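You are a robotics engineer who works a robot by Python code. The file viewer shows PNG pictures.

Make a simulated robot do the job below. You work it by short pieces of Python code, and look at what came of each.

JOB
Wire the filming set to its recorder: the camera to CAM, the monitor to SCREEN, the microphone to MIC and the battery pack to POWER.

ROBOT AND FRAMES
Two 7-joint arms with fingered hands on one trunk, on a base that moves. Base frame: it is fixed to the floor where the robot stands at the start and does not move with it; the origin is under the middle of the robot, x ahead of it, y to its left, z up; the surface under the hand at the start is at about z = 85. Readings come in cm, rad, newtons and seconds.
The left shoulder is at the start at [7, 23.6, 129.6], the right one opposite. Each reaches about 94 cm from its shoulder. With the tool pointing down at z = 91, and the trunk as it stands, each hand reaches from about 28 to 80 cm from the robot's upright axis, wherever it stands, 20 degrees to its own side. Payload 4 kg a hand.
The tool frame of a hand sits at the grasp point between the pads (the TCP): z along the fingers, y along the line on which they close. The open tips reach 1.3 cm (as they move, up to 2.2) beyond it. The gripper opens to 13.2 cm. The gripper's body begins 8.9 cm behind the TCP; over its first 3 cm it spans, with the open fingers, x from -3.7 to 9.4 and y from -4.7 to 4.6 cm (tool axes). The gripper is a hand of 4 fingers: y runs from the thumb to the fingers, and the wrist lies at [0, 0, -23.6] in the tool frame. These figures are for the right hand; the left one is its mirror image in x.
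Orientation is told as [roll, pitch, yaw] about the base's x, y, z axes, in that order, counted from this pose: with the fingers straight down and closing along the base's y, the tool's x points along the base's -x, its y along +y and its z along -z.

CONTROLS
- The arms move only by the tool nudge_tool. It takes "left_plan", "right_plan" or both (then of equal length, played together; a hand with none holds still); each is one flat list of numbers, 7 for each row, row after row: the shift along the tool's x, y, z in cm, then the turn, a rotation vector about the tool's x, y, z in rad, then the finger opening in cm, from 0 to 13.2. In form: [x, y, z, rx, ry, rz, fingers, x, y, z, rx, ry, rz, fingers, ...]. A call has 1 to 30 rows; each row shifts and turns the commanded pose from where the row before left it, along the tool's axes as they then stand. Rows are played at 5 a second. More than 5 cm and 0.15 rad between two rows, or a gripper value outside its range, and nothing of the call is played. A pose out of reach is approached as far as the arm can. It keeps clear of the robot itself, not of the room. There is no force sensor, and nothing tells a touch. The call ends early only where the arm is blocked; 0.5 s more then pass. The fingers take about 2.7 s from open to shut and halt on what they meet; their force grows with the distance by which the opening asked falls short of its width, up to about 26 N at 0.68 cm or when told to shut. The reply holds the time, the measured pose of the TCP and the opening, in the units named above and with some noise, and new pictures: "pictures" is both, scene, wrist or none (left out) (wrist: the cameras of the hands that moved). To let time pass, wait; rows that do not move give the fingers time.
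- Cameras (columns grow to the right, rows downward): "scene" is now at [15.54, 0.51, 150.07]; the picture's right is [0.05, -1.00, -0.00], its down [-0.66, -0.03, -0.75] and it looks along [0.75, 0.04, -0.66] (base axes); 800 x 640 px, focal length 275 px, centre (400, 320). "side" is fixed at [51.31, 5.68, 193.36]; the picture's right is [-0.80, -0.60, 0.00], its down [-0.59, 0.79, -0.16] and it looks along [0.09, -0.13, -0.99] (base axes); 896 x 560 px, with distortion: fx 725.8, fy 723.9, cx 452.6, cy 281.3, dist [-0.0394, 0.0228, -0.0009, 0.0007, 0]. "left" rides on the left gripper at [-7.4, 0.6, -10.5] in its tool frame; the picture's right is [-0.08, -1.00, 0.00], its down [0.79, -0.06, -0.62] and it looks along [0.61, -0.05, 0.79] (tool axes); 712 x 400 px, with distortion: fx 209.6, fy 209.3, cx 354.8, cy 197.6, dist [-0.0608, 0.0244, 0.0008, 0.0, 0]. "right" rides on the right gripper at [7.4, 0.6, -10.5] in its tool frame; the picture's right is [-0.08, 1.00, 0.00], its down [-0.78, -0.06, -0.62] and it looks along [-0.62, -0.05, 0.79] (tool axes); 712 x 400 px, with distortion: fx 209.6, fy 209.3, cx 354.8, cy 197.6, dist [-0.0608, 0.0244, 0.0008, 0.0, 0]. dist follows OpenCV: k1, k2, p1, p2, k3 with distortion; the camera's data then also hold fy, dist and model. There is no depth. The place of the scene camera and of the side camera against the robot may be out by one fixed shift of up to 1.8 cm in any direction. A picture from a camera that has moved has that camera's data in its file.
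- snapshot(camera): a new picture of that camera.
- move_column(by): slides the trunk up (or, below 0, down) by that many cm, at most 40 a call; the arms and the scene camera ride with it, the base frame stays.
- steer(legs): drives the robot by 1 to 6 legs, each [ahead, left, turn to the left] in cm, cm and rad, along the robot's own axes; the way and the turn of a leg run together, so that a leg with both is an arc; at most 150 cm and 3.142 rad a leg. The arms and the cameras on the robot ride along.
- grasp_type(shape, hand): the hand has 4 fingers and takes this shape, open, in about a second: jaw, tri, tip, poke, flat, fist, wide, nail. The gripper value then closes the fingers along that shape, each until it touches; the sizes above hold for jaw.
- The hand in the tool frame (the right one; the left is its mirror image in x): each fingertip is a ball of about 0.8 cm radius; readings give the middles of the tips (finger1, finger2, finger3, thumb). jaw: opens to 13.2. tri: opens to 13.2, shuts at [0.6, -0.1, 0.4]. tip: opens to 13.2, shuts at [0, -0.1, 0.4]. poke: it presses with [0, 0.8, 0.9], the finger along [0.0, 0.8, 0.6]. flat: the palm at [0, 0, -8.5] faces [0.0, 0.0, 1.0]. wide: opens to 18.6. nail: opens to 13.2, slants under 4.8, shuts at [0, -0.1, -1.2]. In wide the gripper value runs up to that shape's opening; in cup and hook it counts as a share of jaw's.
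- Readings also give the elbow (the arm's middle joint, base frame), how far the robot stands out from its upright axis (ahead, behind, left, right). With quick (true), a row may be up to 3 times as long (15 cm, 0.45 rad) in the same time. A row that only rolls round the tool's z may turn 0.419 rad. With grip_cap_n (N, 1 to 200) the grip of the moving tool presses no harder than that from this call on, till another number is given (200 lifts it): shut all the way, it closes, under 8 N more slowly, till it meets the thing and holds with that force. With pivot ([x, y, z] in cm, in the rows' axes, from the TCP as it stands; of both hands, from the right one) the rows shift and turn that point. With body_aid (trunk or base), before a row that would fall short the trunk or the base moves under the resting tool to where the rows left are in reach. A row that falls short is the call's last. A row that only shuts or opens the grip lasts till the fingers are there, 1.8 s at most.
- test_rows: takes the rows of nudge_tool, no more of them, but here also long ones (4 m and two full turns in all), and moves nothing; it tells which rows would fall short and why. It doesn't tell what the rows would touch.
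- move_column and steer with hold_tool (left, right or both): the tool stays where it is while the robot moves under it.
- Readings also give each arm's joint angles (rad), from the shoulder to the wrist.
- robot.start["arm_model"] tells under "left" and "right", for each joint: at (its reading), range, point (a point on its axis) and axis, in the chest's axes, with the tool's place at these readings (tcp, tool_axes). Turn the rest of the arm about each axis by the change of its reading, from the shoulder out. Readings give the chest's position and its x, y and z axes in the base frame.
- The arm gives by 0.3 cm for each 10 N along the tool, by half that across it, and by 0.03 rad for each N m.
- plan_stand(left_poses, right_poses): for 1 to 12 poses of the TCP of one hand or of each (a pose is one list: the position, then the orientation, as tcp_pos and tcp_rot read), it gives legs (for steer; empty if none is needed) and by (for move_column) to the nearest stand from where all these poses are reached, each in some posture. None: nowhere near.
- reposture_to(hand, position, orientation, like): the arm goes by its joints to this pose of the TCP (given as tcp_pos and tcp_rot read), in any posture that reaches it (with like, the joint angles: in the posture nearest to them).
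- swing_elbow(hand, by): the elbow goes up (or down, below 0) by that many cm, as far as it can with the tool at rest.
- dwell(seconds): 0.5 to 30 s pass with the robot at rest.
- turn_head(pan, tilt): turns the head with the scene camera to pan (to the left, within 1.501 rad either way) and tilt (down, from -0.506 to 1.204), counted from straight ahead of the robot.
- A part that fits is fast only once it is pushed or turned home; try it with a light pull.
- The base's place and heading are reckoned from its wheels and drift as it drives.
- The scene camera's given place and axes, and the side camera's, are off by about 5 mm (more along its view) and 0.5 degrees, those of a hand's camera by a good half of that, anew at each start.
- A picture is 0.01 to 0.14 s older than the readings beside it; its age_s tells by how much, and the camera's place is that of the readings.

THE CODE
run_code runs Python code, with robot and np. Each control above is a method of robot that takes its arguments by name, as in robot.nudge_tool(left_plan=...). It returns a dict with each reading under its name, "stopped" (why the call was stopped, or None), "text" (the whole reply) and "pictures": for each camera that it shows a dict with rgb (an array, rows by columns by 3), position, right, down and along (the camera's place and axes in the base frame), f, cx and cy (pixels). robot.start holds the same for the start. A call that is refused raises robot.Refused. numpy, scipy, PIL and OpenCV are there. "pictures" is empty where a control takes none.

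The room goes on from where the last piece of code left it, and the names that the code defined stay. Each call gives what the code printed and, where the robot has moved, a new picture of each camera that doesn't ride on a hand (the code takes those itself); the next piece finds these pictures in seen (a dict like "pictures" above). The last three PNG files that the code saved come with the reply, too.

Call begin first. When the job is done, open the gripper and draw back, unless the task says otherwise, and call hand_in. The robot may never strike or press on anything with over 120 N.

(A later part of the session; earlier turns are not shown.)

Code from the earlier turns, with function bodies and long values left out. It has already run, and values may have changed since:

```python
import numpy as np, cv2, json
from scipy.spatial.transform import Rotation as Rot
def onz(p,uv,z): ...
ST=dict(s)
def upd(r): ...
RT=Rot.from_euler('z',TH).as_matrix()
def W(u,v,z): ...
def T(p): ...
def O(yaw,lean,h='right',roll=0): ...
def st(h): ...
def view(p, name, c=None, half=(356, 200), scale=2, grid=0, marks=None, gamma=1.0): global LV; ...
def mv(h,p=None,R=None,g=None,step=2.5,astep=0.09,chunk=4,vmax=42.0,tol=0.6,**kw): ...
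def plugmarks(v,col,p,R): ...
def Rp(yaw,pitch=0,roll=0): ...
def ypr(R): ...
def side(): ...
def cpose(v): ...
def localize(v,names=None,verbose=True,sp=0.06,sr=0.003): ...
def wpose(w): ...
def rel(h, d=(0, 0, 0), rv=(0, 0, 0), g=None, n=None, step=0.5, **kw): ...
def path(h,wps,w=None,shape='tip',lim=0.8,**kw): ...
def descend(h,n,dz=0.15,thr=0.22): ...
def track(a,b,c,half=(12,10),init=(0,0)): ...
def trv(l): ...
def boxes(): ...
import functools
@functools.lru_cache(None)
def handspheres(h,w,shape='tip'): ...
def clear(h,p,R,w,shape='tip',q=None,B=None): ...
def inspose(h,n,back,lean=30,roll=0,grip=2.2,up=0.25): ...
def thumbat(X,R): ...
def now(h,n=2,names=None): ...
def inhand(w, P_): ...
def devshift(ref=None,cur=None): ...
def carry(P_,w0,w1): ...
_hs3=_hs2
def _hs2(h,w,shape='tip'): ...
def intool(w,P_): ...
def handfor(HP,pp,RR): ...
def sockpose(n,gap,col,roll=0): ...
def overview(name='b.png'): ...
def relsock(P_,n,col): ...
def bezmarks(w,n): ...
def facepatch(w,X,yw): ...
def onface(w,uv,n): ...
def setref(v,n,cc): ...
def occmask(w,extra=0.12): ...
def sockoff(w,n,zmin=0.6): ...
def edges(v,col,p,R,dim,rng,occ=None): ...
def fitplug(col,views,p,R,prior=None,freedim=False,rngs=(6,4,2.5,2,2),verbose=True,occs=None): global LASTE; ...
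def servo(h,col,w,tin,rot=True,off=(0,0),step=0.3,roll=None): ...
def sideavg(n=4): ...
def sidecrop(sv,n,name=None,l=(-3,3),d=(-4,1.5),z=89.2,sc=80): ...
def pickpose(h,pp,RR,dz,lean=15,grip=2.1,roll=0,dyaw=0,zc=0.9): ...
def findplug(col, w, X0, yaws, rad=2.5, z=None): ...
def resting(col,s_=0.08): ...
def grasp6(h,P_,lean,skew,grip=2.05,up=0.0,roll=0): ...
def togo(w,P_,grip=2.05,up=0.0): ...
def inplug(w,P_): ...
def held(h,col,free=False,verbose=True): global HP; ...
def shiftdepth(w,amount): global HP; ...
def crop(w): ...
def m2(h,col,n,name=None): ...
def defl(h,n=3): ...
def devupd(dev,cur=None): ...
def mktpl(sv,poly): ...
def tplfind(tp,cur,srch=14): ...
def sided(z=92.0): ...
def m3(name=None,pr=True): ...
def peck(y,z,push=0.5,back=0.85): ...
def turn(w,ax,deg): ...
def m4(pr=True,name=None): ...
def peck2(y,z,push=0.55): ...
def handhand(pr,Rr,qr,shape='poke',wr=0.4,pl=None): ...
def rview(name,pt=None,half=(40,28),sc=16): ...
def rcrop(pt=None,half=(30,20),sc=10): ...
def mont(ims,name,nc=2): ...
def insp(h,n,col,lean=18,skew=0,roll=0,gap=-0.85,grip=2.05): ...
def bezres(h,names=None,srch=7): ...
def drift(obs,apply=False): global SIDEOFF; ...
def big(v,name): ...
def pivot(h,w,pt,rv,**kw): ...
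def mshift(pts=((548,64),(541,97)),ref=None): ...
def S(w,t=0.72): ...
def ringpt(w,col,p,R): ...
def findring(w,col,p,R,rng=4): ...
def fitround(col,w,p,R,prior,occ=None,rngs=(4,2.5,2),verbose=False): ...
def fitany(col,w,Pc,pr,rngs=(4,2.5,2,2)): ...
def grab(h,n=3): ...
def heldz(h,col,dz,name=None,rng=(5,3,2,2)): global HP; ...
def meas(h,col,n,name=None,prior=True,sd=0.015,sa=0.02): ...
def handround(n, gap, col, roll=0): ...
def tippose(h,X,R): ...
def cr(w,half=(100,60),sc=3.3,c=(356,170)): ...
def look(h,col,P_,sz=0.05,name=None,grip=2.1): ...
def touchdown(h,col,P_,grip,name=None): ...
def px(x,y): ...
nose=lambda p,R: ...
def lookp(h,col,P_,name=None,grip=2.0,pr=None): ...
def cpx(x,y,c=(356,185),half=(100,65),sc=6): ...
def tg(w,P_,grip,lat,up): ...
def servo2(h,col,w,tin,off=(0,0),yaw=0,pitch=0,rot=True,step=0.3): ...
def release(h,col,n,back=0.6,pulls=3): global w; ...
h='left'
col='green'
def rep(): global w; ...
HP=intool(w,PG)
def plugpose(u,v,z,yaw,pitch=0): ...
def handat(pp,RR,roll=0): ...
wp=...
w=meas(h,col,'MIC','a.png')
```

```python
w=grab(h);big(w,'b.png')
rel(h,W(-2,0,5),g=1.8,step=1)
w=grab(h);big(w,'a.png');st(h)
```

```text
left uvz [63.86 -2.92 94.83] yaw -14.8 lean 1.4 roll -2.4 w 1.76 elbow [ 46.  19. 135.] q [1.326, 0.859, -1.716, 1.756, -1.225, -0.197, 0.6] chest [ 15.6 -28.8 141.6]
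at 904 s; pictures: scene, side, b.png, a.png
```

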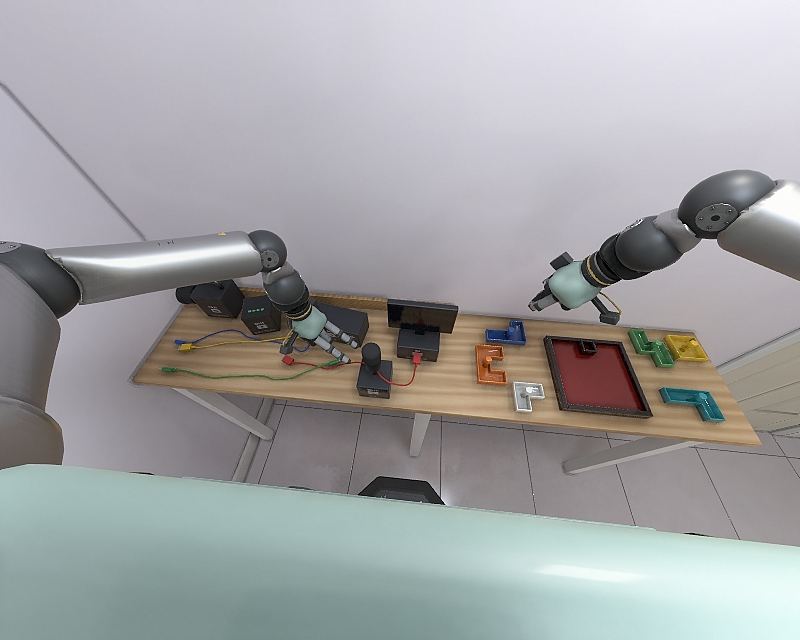

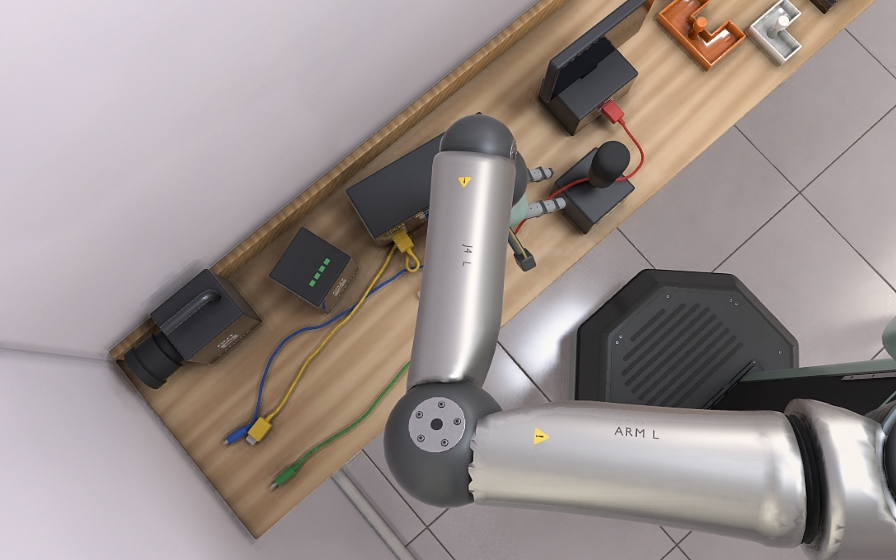

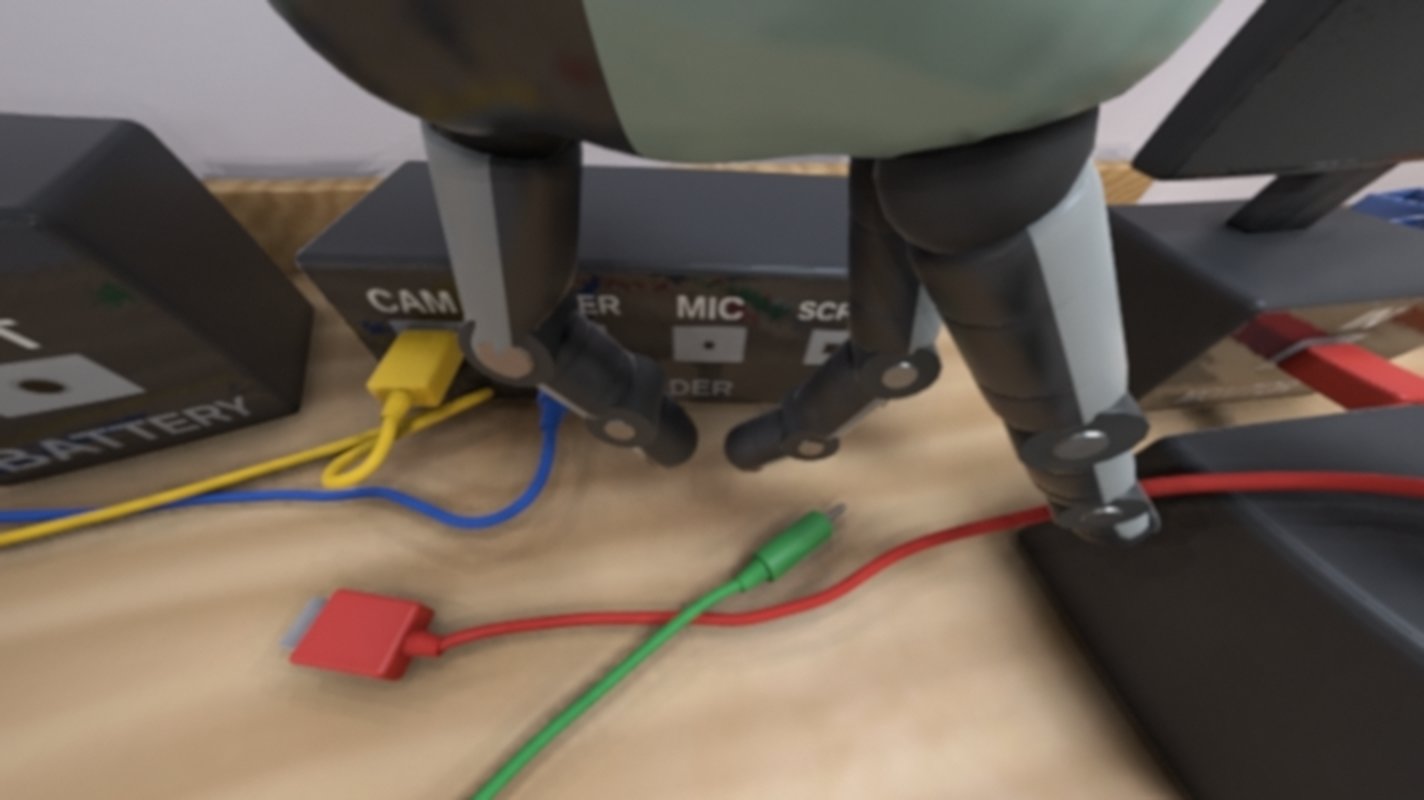

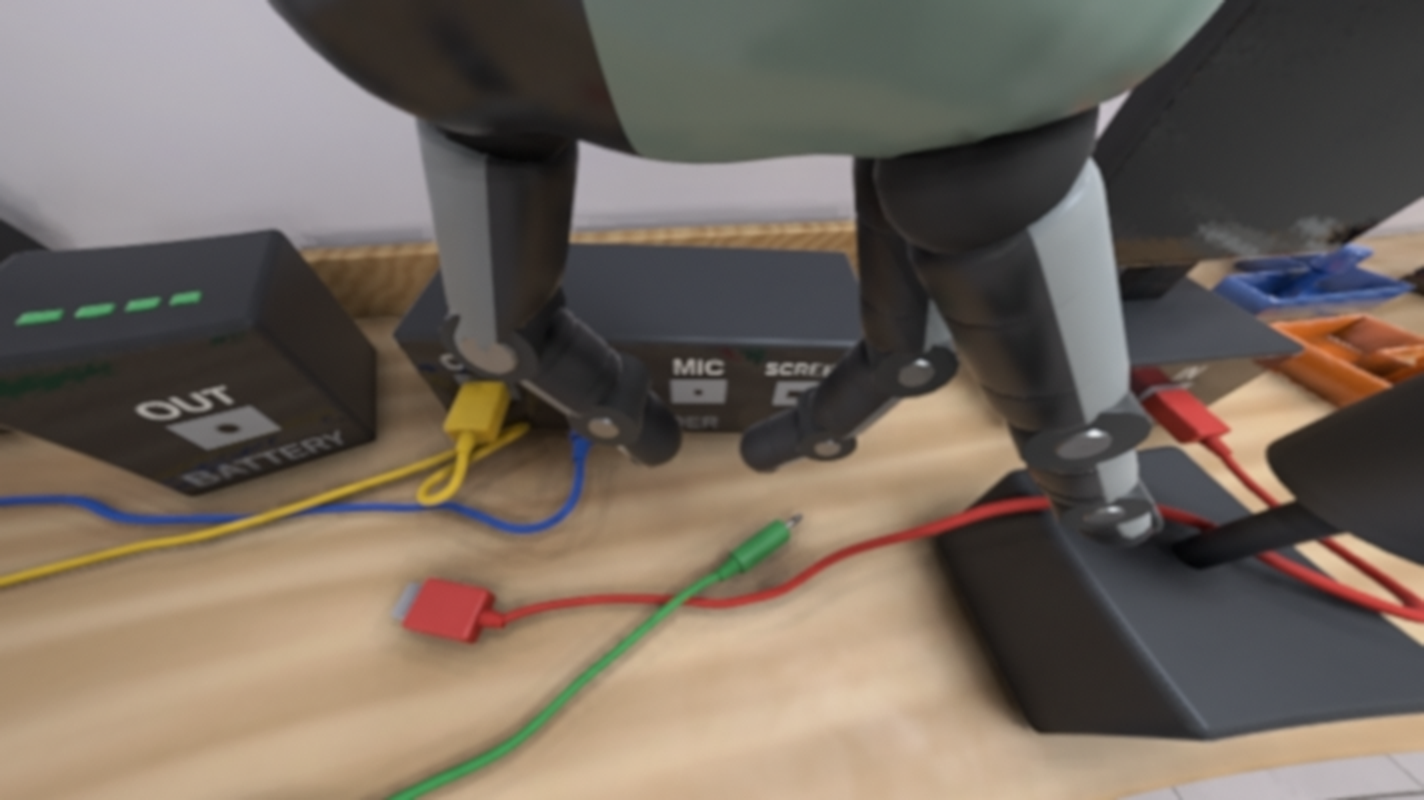

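```python
X=np.ravel(onz(w,px(786,528),85.57));X2=np.ravel(onz(w,px(738,562),85.57));print(T(X),T(X2))
d=T(X-X2);PG=(X,Rp(np.degrees(np.arctan2(d[1],d[0]))))
PG=fitany(col,w,PG,nose,(6,4,2.5,2));print(T(PG[0]).round(2),ypr(PG[1]).round(1))
view(w,'c.png',(330,130),(70,45),9,20,marks=plugmarks(w,col,*PG))
wp=[(W(61.5,-4.5,97),O(-50,0,h))]
print(path(h,wp));mv(h,*wp[0],step=1.5)
upd(robot.grasp_type(shape='nail',hand=h));print(ST['left_fingertips'],ST['left_width'])
ims=[]
for g in (4.0,2.2,1.1):
    rel(h,(0,0,0),g=g,n=1,grip_cap_n=5);rel(h,(0,0,0),n=3);w=grab(h,2);print(g,ST['left_fingertips'],ST['left_width'])
    if g==2.2: big(w,'a.png')
big(w,'b.png')
```

```text
[64.173 -6.952 85.57 ] [62.909 -4.217 85.57 ]
[64.08 -6.75 85.6 ] [-63.8  -2.4   0. ]
clear left [] jmargin 0.18
every row is in reach
True
[[-2.33, 10.09, -1.11], [0.0, 7.38, 0.61], [2.27, 10.14, -1.17], [0.02, -7.15, 0.46]] 13.21
4.0 [[-2.25, 9.9, -0.92], [0.0, 2.84, -1.04], [2.3, 10.15, -1.11], [0.0, -2.95, -1.37]] 3.99
2.2 [[-2.35, 10.19, -1.22], [0.0, 2.0, -1.08], [2.32, 10.02, -1.05], [-0.04, -2.06, -1.23]] 2.24
1.1 [[-2.3, 10.33, -1.21], [-0.02, 1.4, -1.1], [2.28, 9.99, -0.95], [-0.02, -1.55, -1.19]] 1.06
at 917 s; pictures: scene, side, c.png, a.png, b.png
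```

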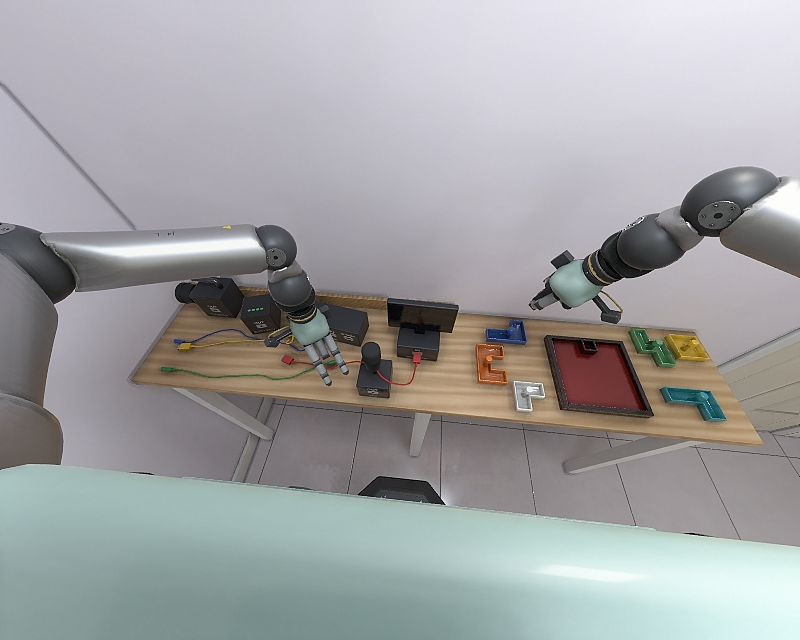

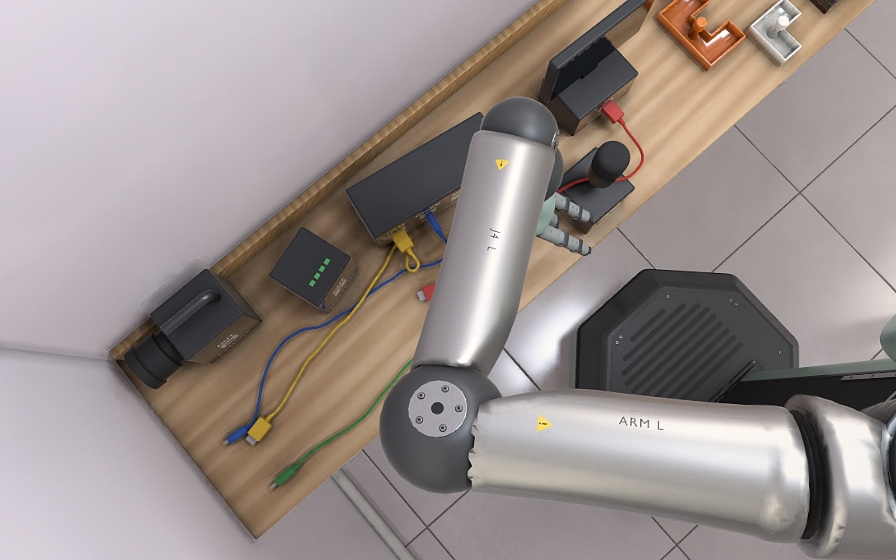

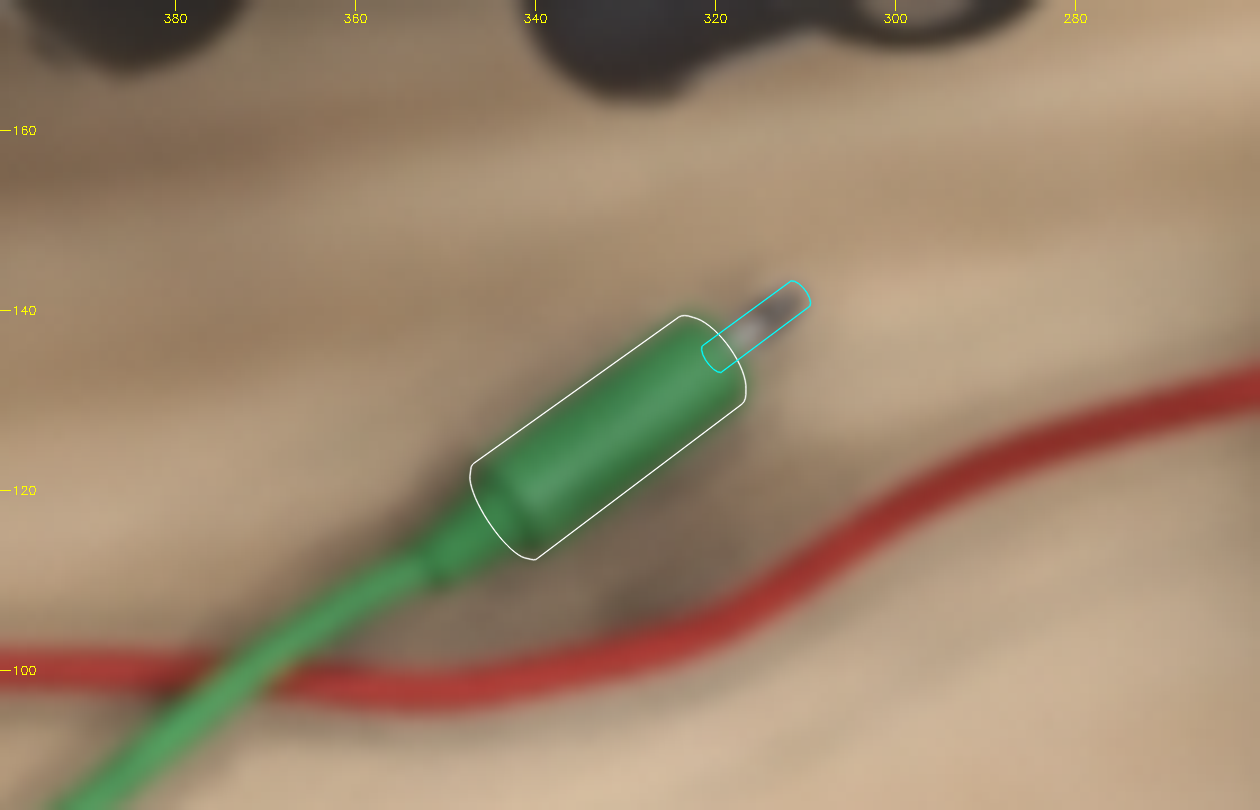

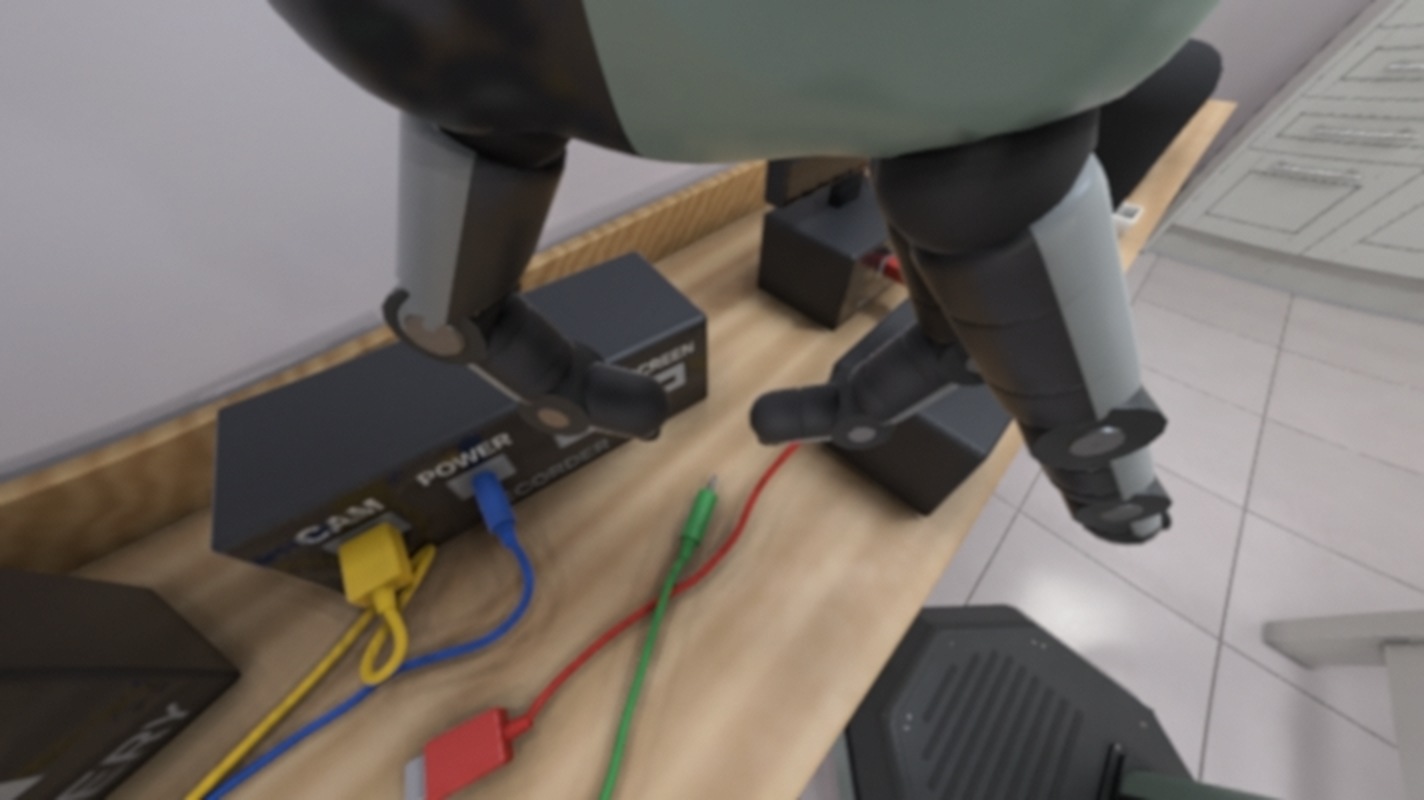

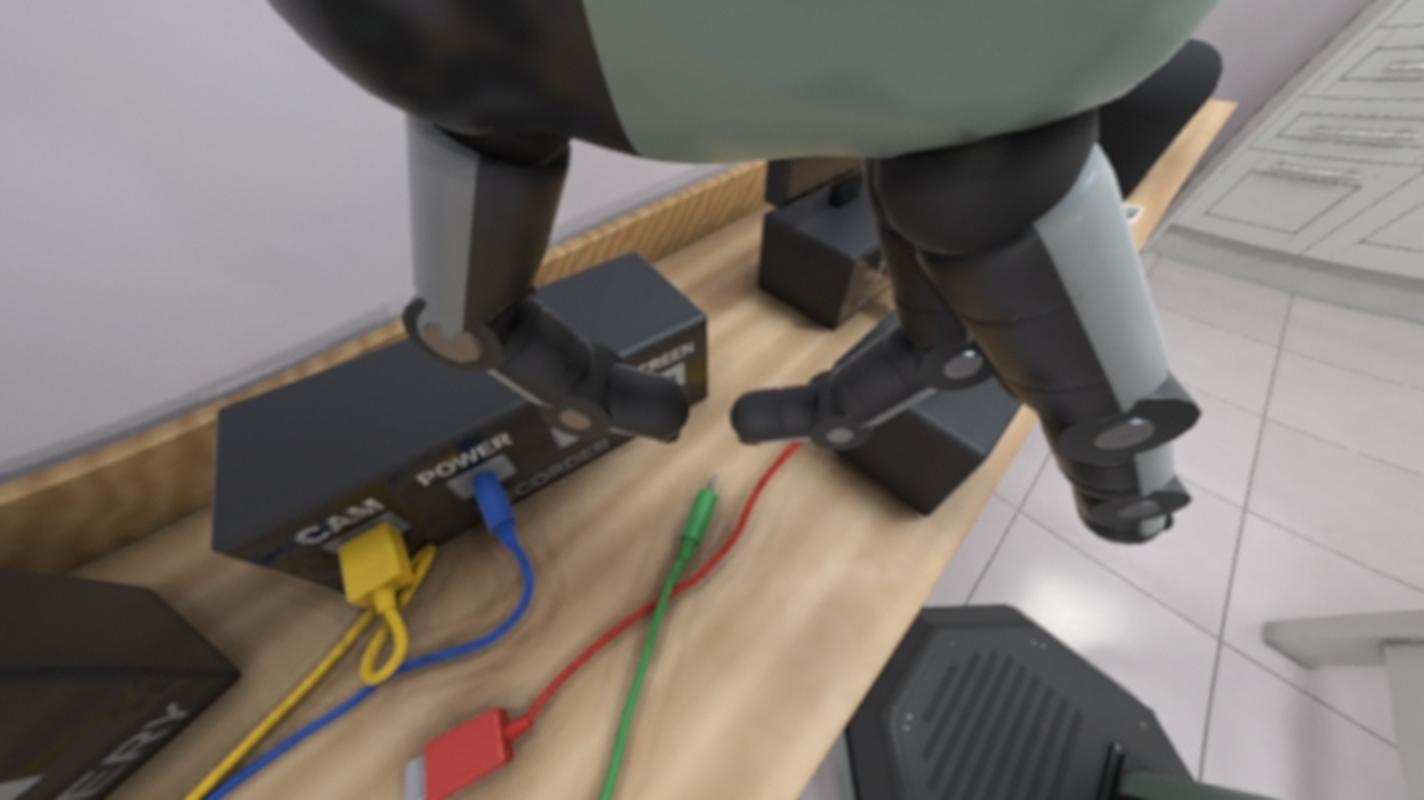

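```python
_hsold=_hs2
def _hs4(h,w,shape='tip'):
    if not shape.startswith('nail'): return _hsold(h,w,shape)
    N,P,r=_hs3('right',w,'tip');S=[(n,p,x) for n,p,x in zip(N,P,r) if n not in('f1','f3','f2','f2tip','th','thtip')]
    def cap(a,b,ra,rb,name,n=5):
        for t in np.linspace(0,1,n): S.append((name,np.array(a)*(1-t)+np.array(b)*t,ra*(1-t)+rb*t))
    e=(w-1.1)/2
    for sg,nm,y0,z0 in((1,'f2',1.4,-1.1),(-1,'th',1.55,-1.19)):
        tip=(0,sg*(y0+e),z0);dip=(0,sg*(4.15+e),-1.7);pip=(0,sg*(6.1+.8*e),-4.4);mcp=(0,sg*2.9,-9.5)
        cap(tip,dip,.8,.92,nm+'tip');cap(dip,pip,.92,1.1,nm);cap(pip,mcp,1.1,1.25,nm)
    for x,nm in((2.3,'f1'),(-2.3,'f3')):
        cap((x,10.2,-1.15) if shape=='nail' else (x,8.4,0.05),(x,2.9,-9.5),.85,1.15,nm,14)
    P=np.array([s_[1] for s_ in S]);P[:,0]*=(1 if h=='right' else -1)
    return [s_[0] for s_ in S],P,np.array([s_[2] for s_ in S])
handspheres=functools.lru_cache(None)(_hs4)
def graspn(h,P_,lean,skew,grip,up,roll):
    R=P_[1]@RT.T@O(skew,lean,h,roll);X=P_[0]-P_[1][:,0]*grip+P_[1][:,2]*up
    return X-R@np.array([0,-0.07,-1.15]),R
PG=(PG[0],Rp(ypr(PG[1])[0]))
p,R=graspn(h,PG,0,-3,2.6,0.4,-6.5)
print({k:round(float(v),2) for k,v in clear(h,p,R,1.7,'nail').items() if v<2})
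wp=[(p+[0,0,8],R),(p+[0,0,3.5],R)]
print(path(h,wp,w=1.7,shape='nail'))
```

```text
{('th', 'rec'): 0.64, ('f2tip', 'table'): 0.35, ('f2', 'table'): 1.14, ('thtip', 'table'): 0.04, ('th', 'table'): 0.13, ('f1', 'table'): 1.31, ('f3', 'table'): 1.31}
clear left [(('th', 'rec'), (0.64, 2.0))] jmargin 0.19
every row is in reach
True
at 917 s; pictures: scene, side
```

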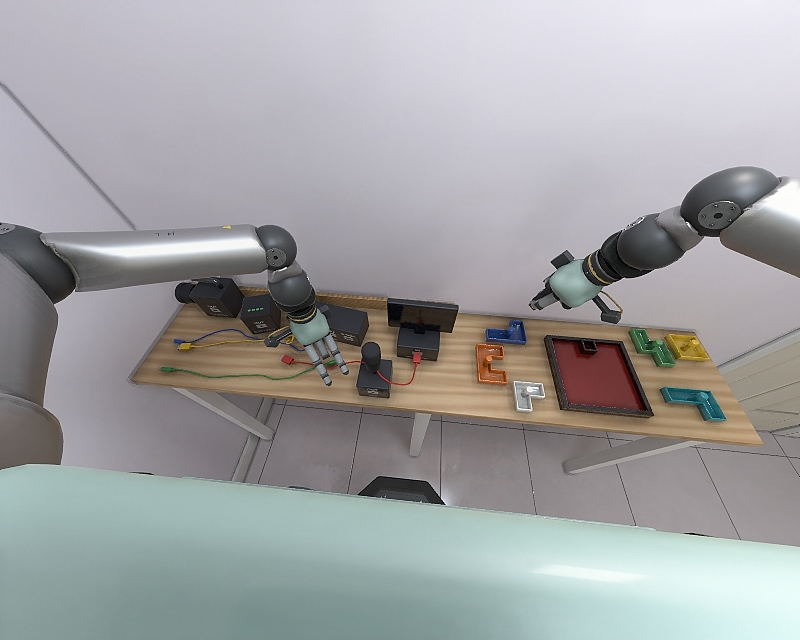

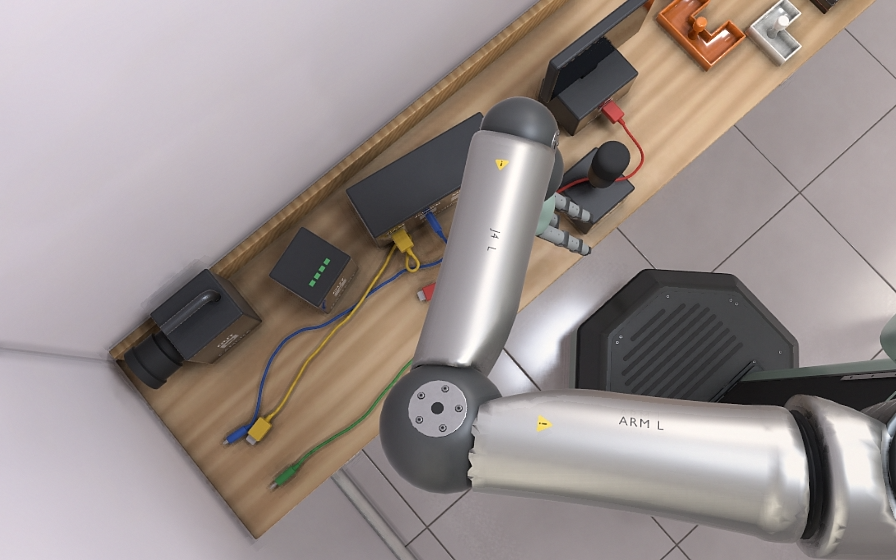

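```python
for a in wp: mv(h,*a,g=1.75,step=1.2)
st(h)
w,PG=lookp(h,col,PG,name='a.png',grip=2.6);big(w,'b.png');print(ST['left_fingertips'])
```

```text
left uvz [62.86 -4.41 88.49] yaw -66.8 lean -0.2 roll -6.3 w 1.53 elbow [ 49.  16. 132.] q [1.288, 0.712, -1.834, 1.555, -1.157, -0.105, -0.346] chest [ 15.5 -28.8 141.1]
plug [64.2  -6.83 85.6 ] [-63.7  -2.7  -0. ] tips z [90.8  89.72 90.5  89.42] w 1.53 to go [-0.03 -0.19 -3.84]
thumb, finger in plug frame [-2.8   1.86  3.69] [-3.08 -1.63  3.97]
[[-2.3, 10.33, -1.21], [-0.04, 1.69, -1.08], [2.28, 9.99, -0.95], [0.02, -1.82, -1.17]]
at 920 s; pictures: scene, side, a.png, b.png
```

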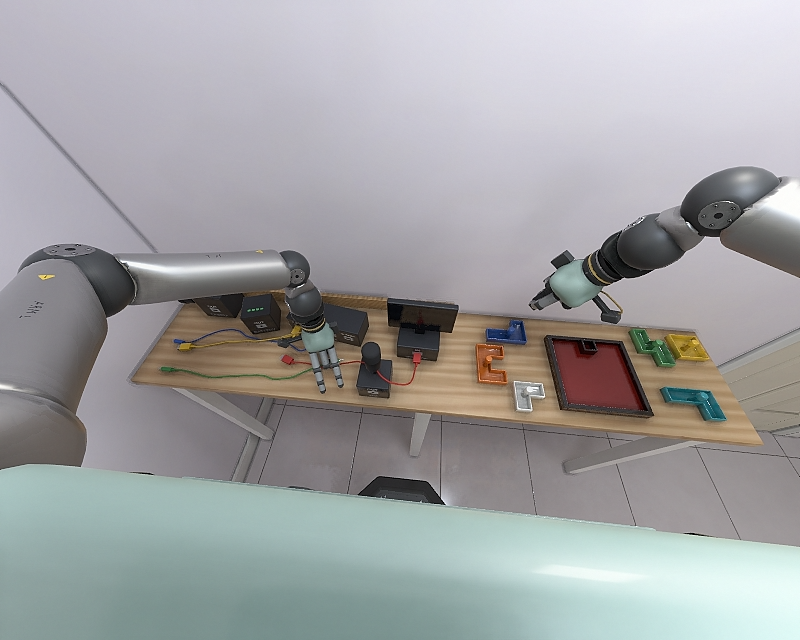

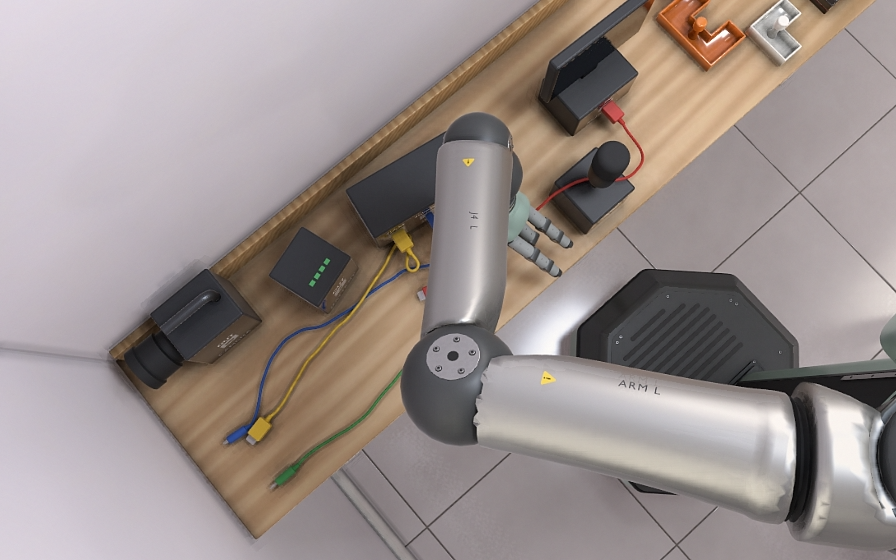

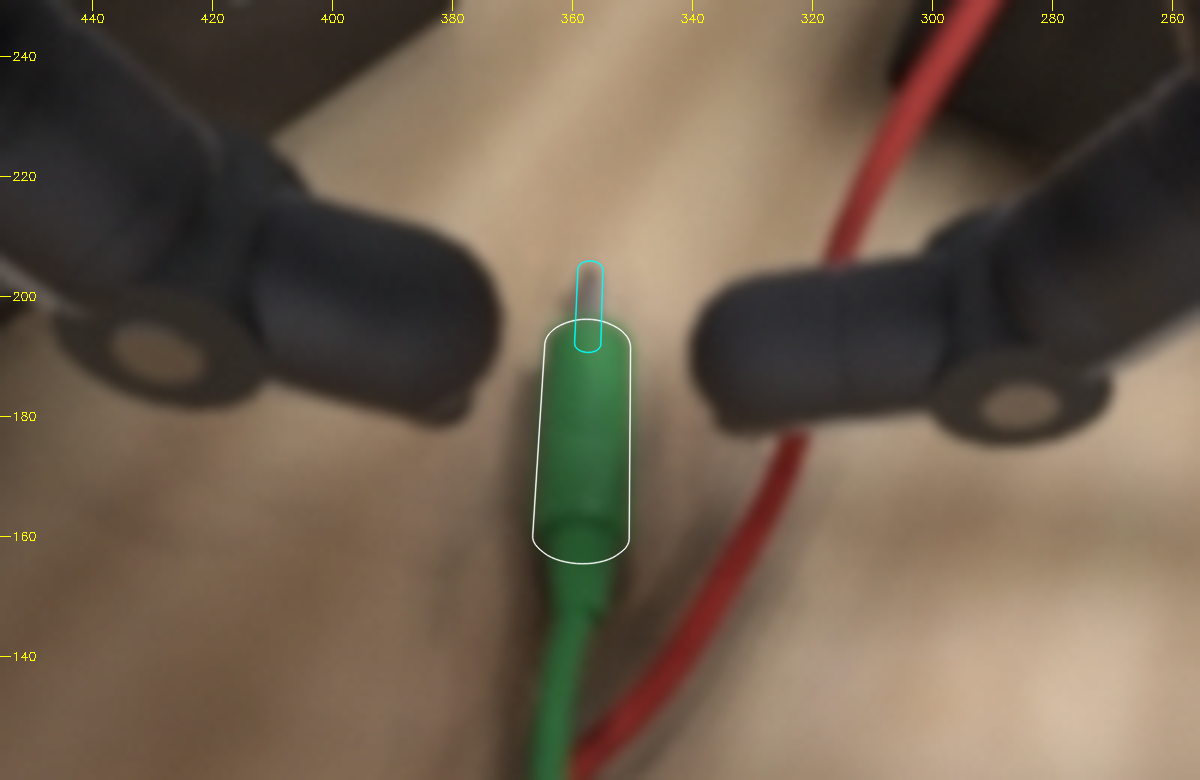

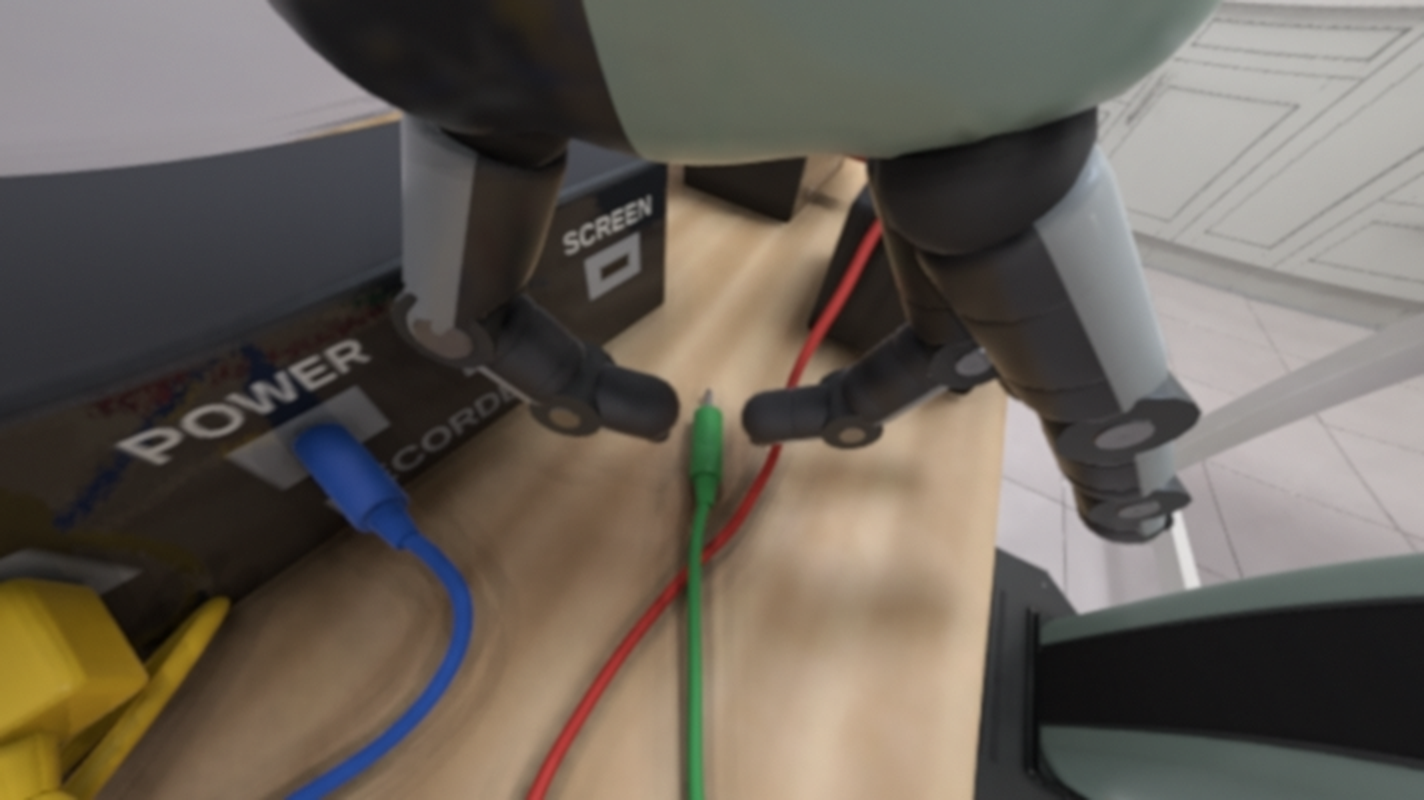

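```python
def touchdown2(h,col,P_,grip,name=None,lat=0.0,n=9,start=0.8):
    for top in (1.3,start):
        w,P_=lookp(h,col,P_,grip=grip);d=tg(w,P_,grip,lat,0);d[2]=min(0,d[2]+top);rel(h,d)
    z0=None
    for i in range(n):
        if i: rel(h,(0,0,-0.14))
        w=grab(h,1);z=(w['p'][2]+ST[h+'_tcp_pos'][2])/2
        if z0 is None: z0=z
        lag=z-(z0-0.14*i);print('%.2f(%.2f)'%(z,lag),w['tips'][[1,3],2].round(2),end=' ')
        if lag>0.22: break
    print()
    return lookp(h,col,P_,name=name,grip=grip)
w,PG=touchdown2(h,col,PG,2.55,'a.png',lat=0.03);big(w,'b.png');print(ST['left_fingertips'])
```

```text
plug [64.22 -6.89 85.6 ] [-63.5  -2.2   0. ] tips z [90.83 89.75 90.53 89.45] w 1.53 to go [ 0.01 -0.24 -3.9 ]
thumb, finger in plug frame [-2.78  1.85  3.74] [-3.06 -1.64  4.03]
plug [64.12 -6.85 85.6 ] [-62.9   0.8   0. ] tips z [88.14 87.06 87.84 86.76] w 1.53 to go [-0.07 -0.06 -1.35]
thumb, finger in plug frame [-2.4   1.84  1.2 ] [-2.7  -1.65  1.5 ]
85.29(0.00) [86.57 86.28] 85.18(0.03) [86.52 86.22] 85.07(0.06) [86.32 86.02] 85.03(0.16) [86.3 86. ] 84.81(0.07) [86.08 85.83] 84.79(0.20) [86.02 85.82] 84.75(0.29) [85.96 85.98] 
plug [64.22 -6.93 85.6 ] [-61.8  -0.4   0. ] tips z [87.12 86.17 86.82 85.94] w 1.75 to go [-0.21 -0.02 -0.44]
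thumb, finger in plug frame [-2.24  1.94  0.33] [-2.7  -1.55  0.55]
[[-2.3, 10.33, -1.21], [-0.11, 1.68, -1.16], [2.28, 9.99, -0.95], [0.05, -1.84, -1.3]]
at 930 s; pictures: scene, side, a.png, b.png
```

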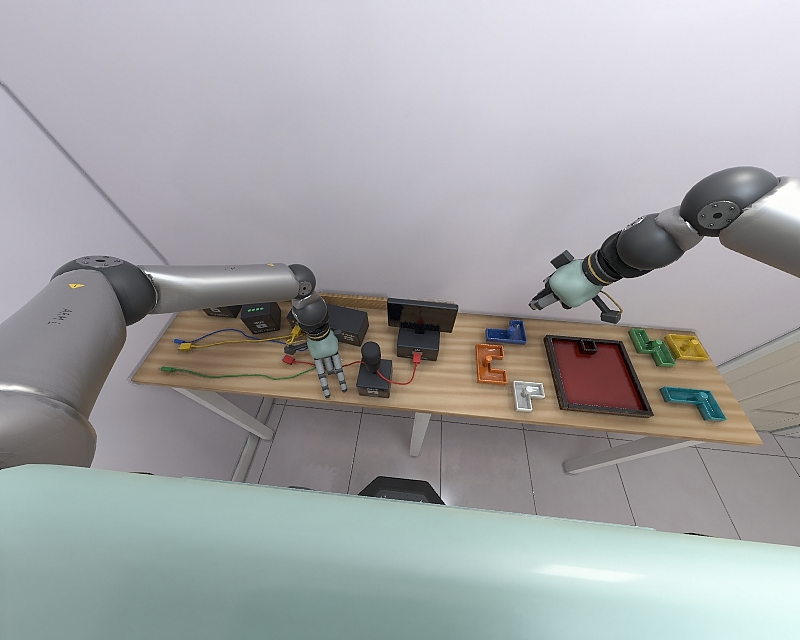

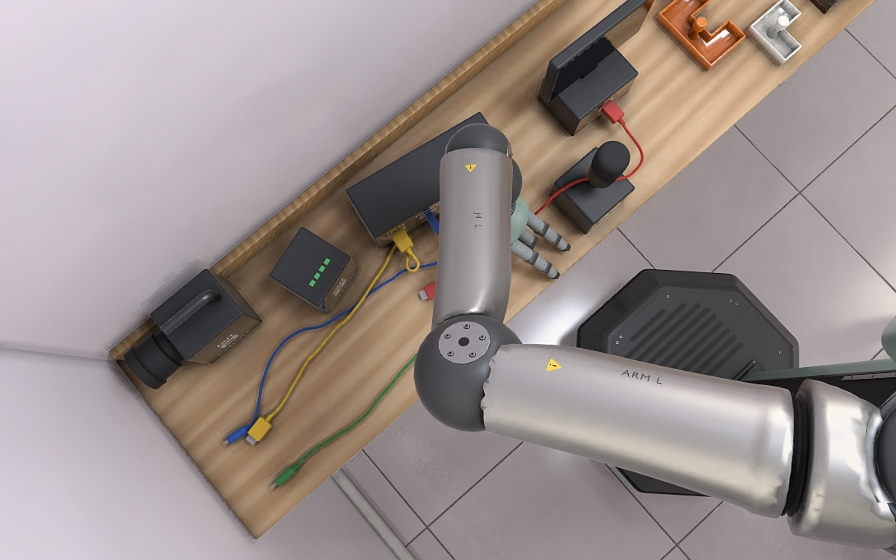

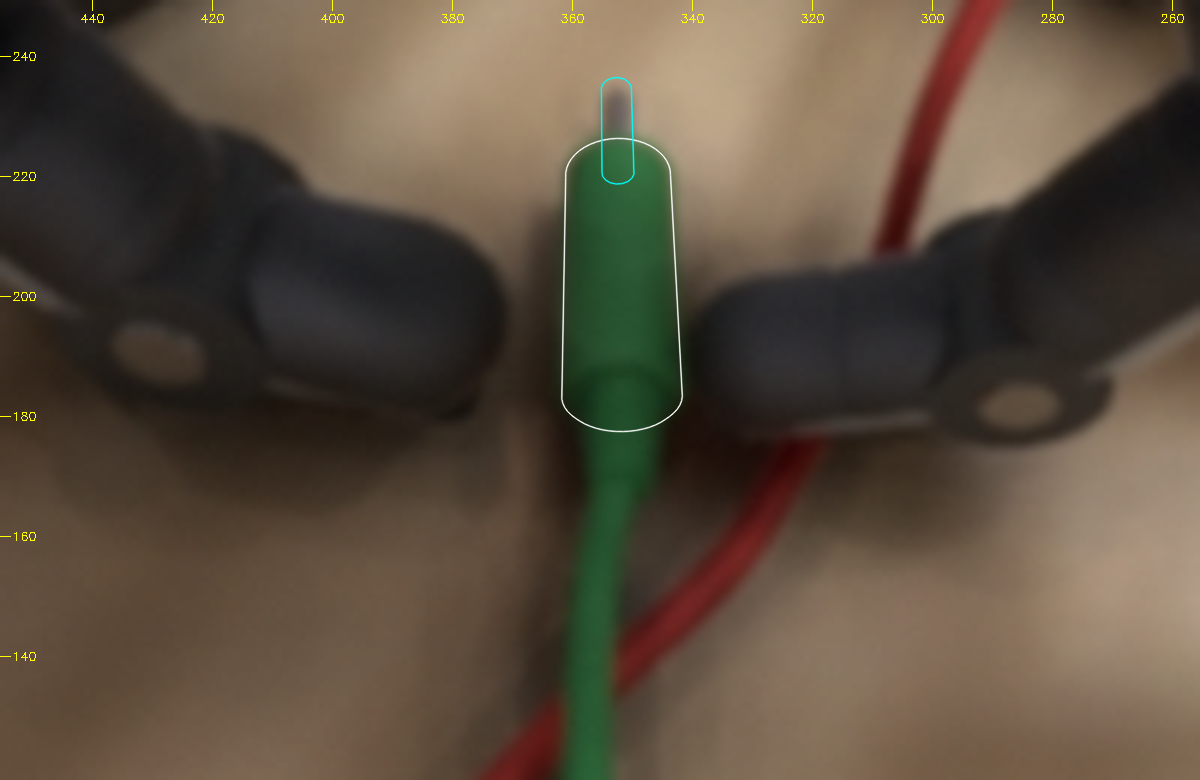

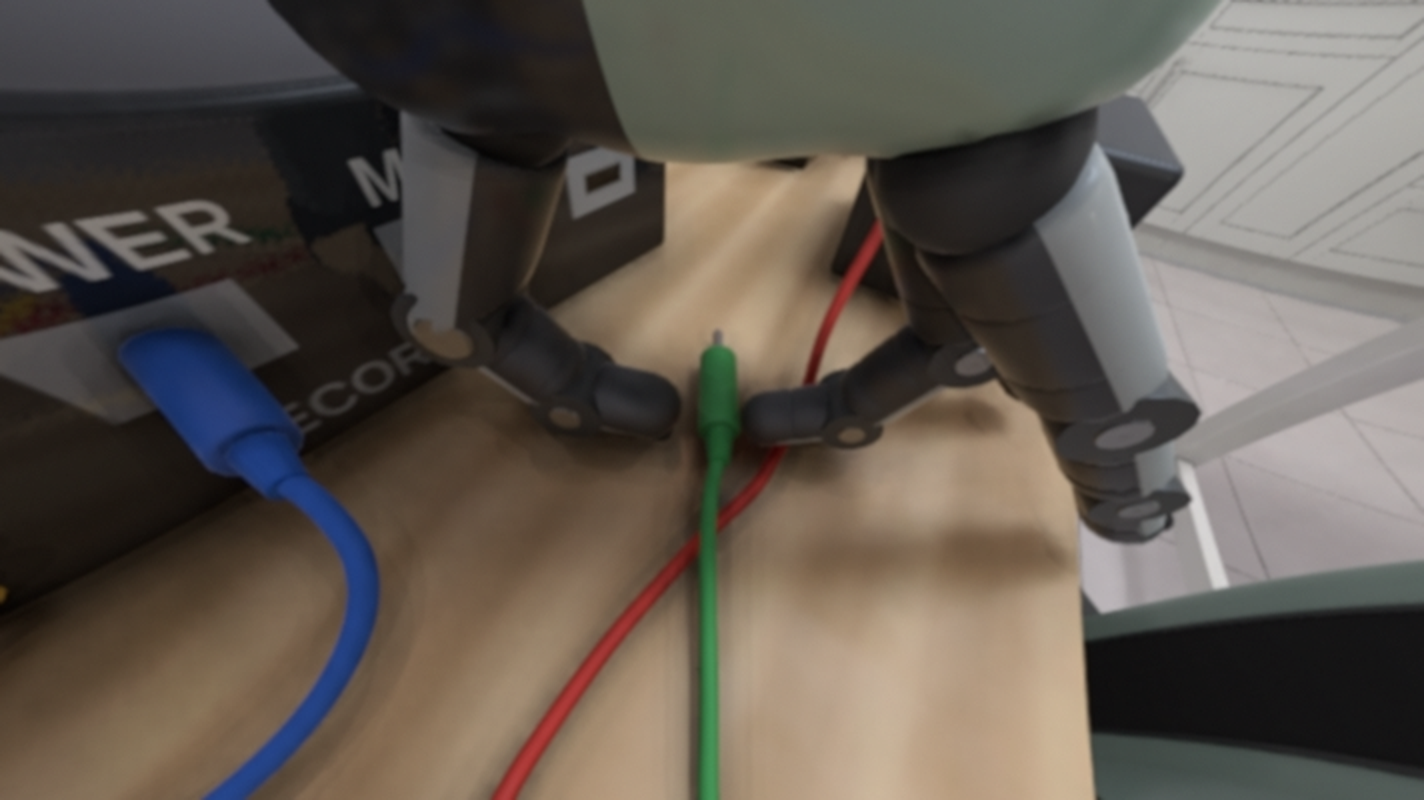

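```python
rel(h,W(-0.1,-0.05,0.12))
rel(h,(0,0,0),g=0.0,n=1,grip_cap_n=5);rel(h,(0,0,0),n=3)
w,PG=lookp(h,col,PG,name='a.png',grip=2.55);print(ST['left_fingertips'])
HP=intool(w,PG)
rel(h,(0,0,1.0),step=0.5)
w=heldz(h,col,0.42,'b.png');big(w,'c.png');print(ST['left_fingertips'])
```

```text
plug [64.46 -6.66 85.58] [-65.2 -14.3  -0.8] tips z [85.75 85.99 85.65 85.96] w 0.75 to go [0.11 0.2  0.24]
thumb, finger in plug frame [-2.32  1.   -0.19] [-2.4  -1.37 -0.21]
[[-2.29, 8.49, 0.01], [-0.01, 0.97, -1.09], [2.32, 8.47, 0.11], [0.0, -1.39, -1.33]]
plug [64.59 -7.18 85.72] [-65.3 -11.4  -0.6] w 0.7 thumb, finger in plug frame [-3.04  1.03  0.43] [-3.11 -1.34  0.41]
[[-2.31, 8.18, 0.13], [-0.01, 0.97, -1.09], [2.35, 8.25, 0.27], [0.0, -1.39, -1.33]]
at 935 s; pictures: scene, side, a.png, b.png, c.png
```

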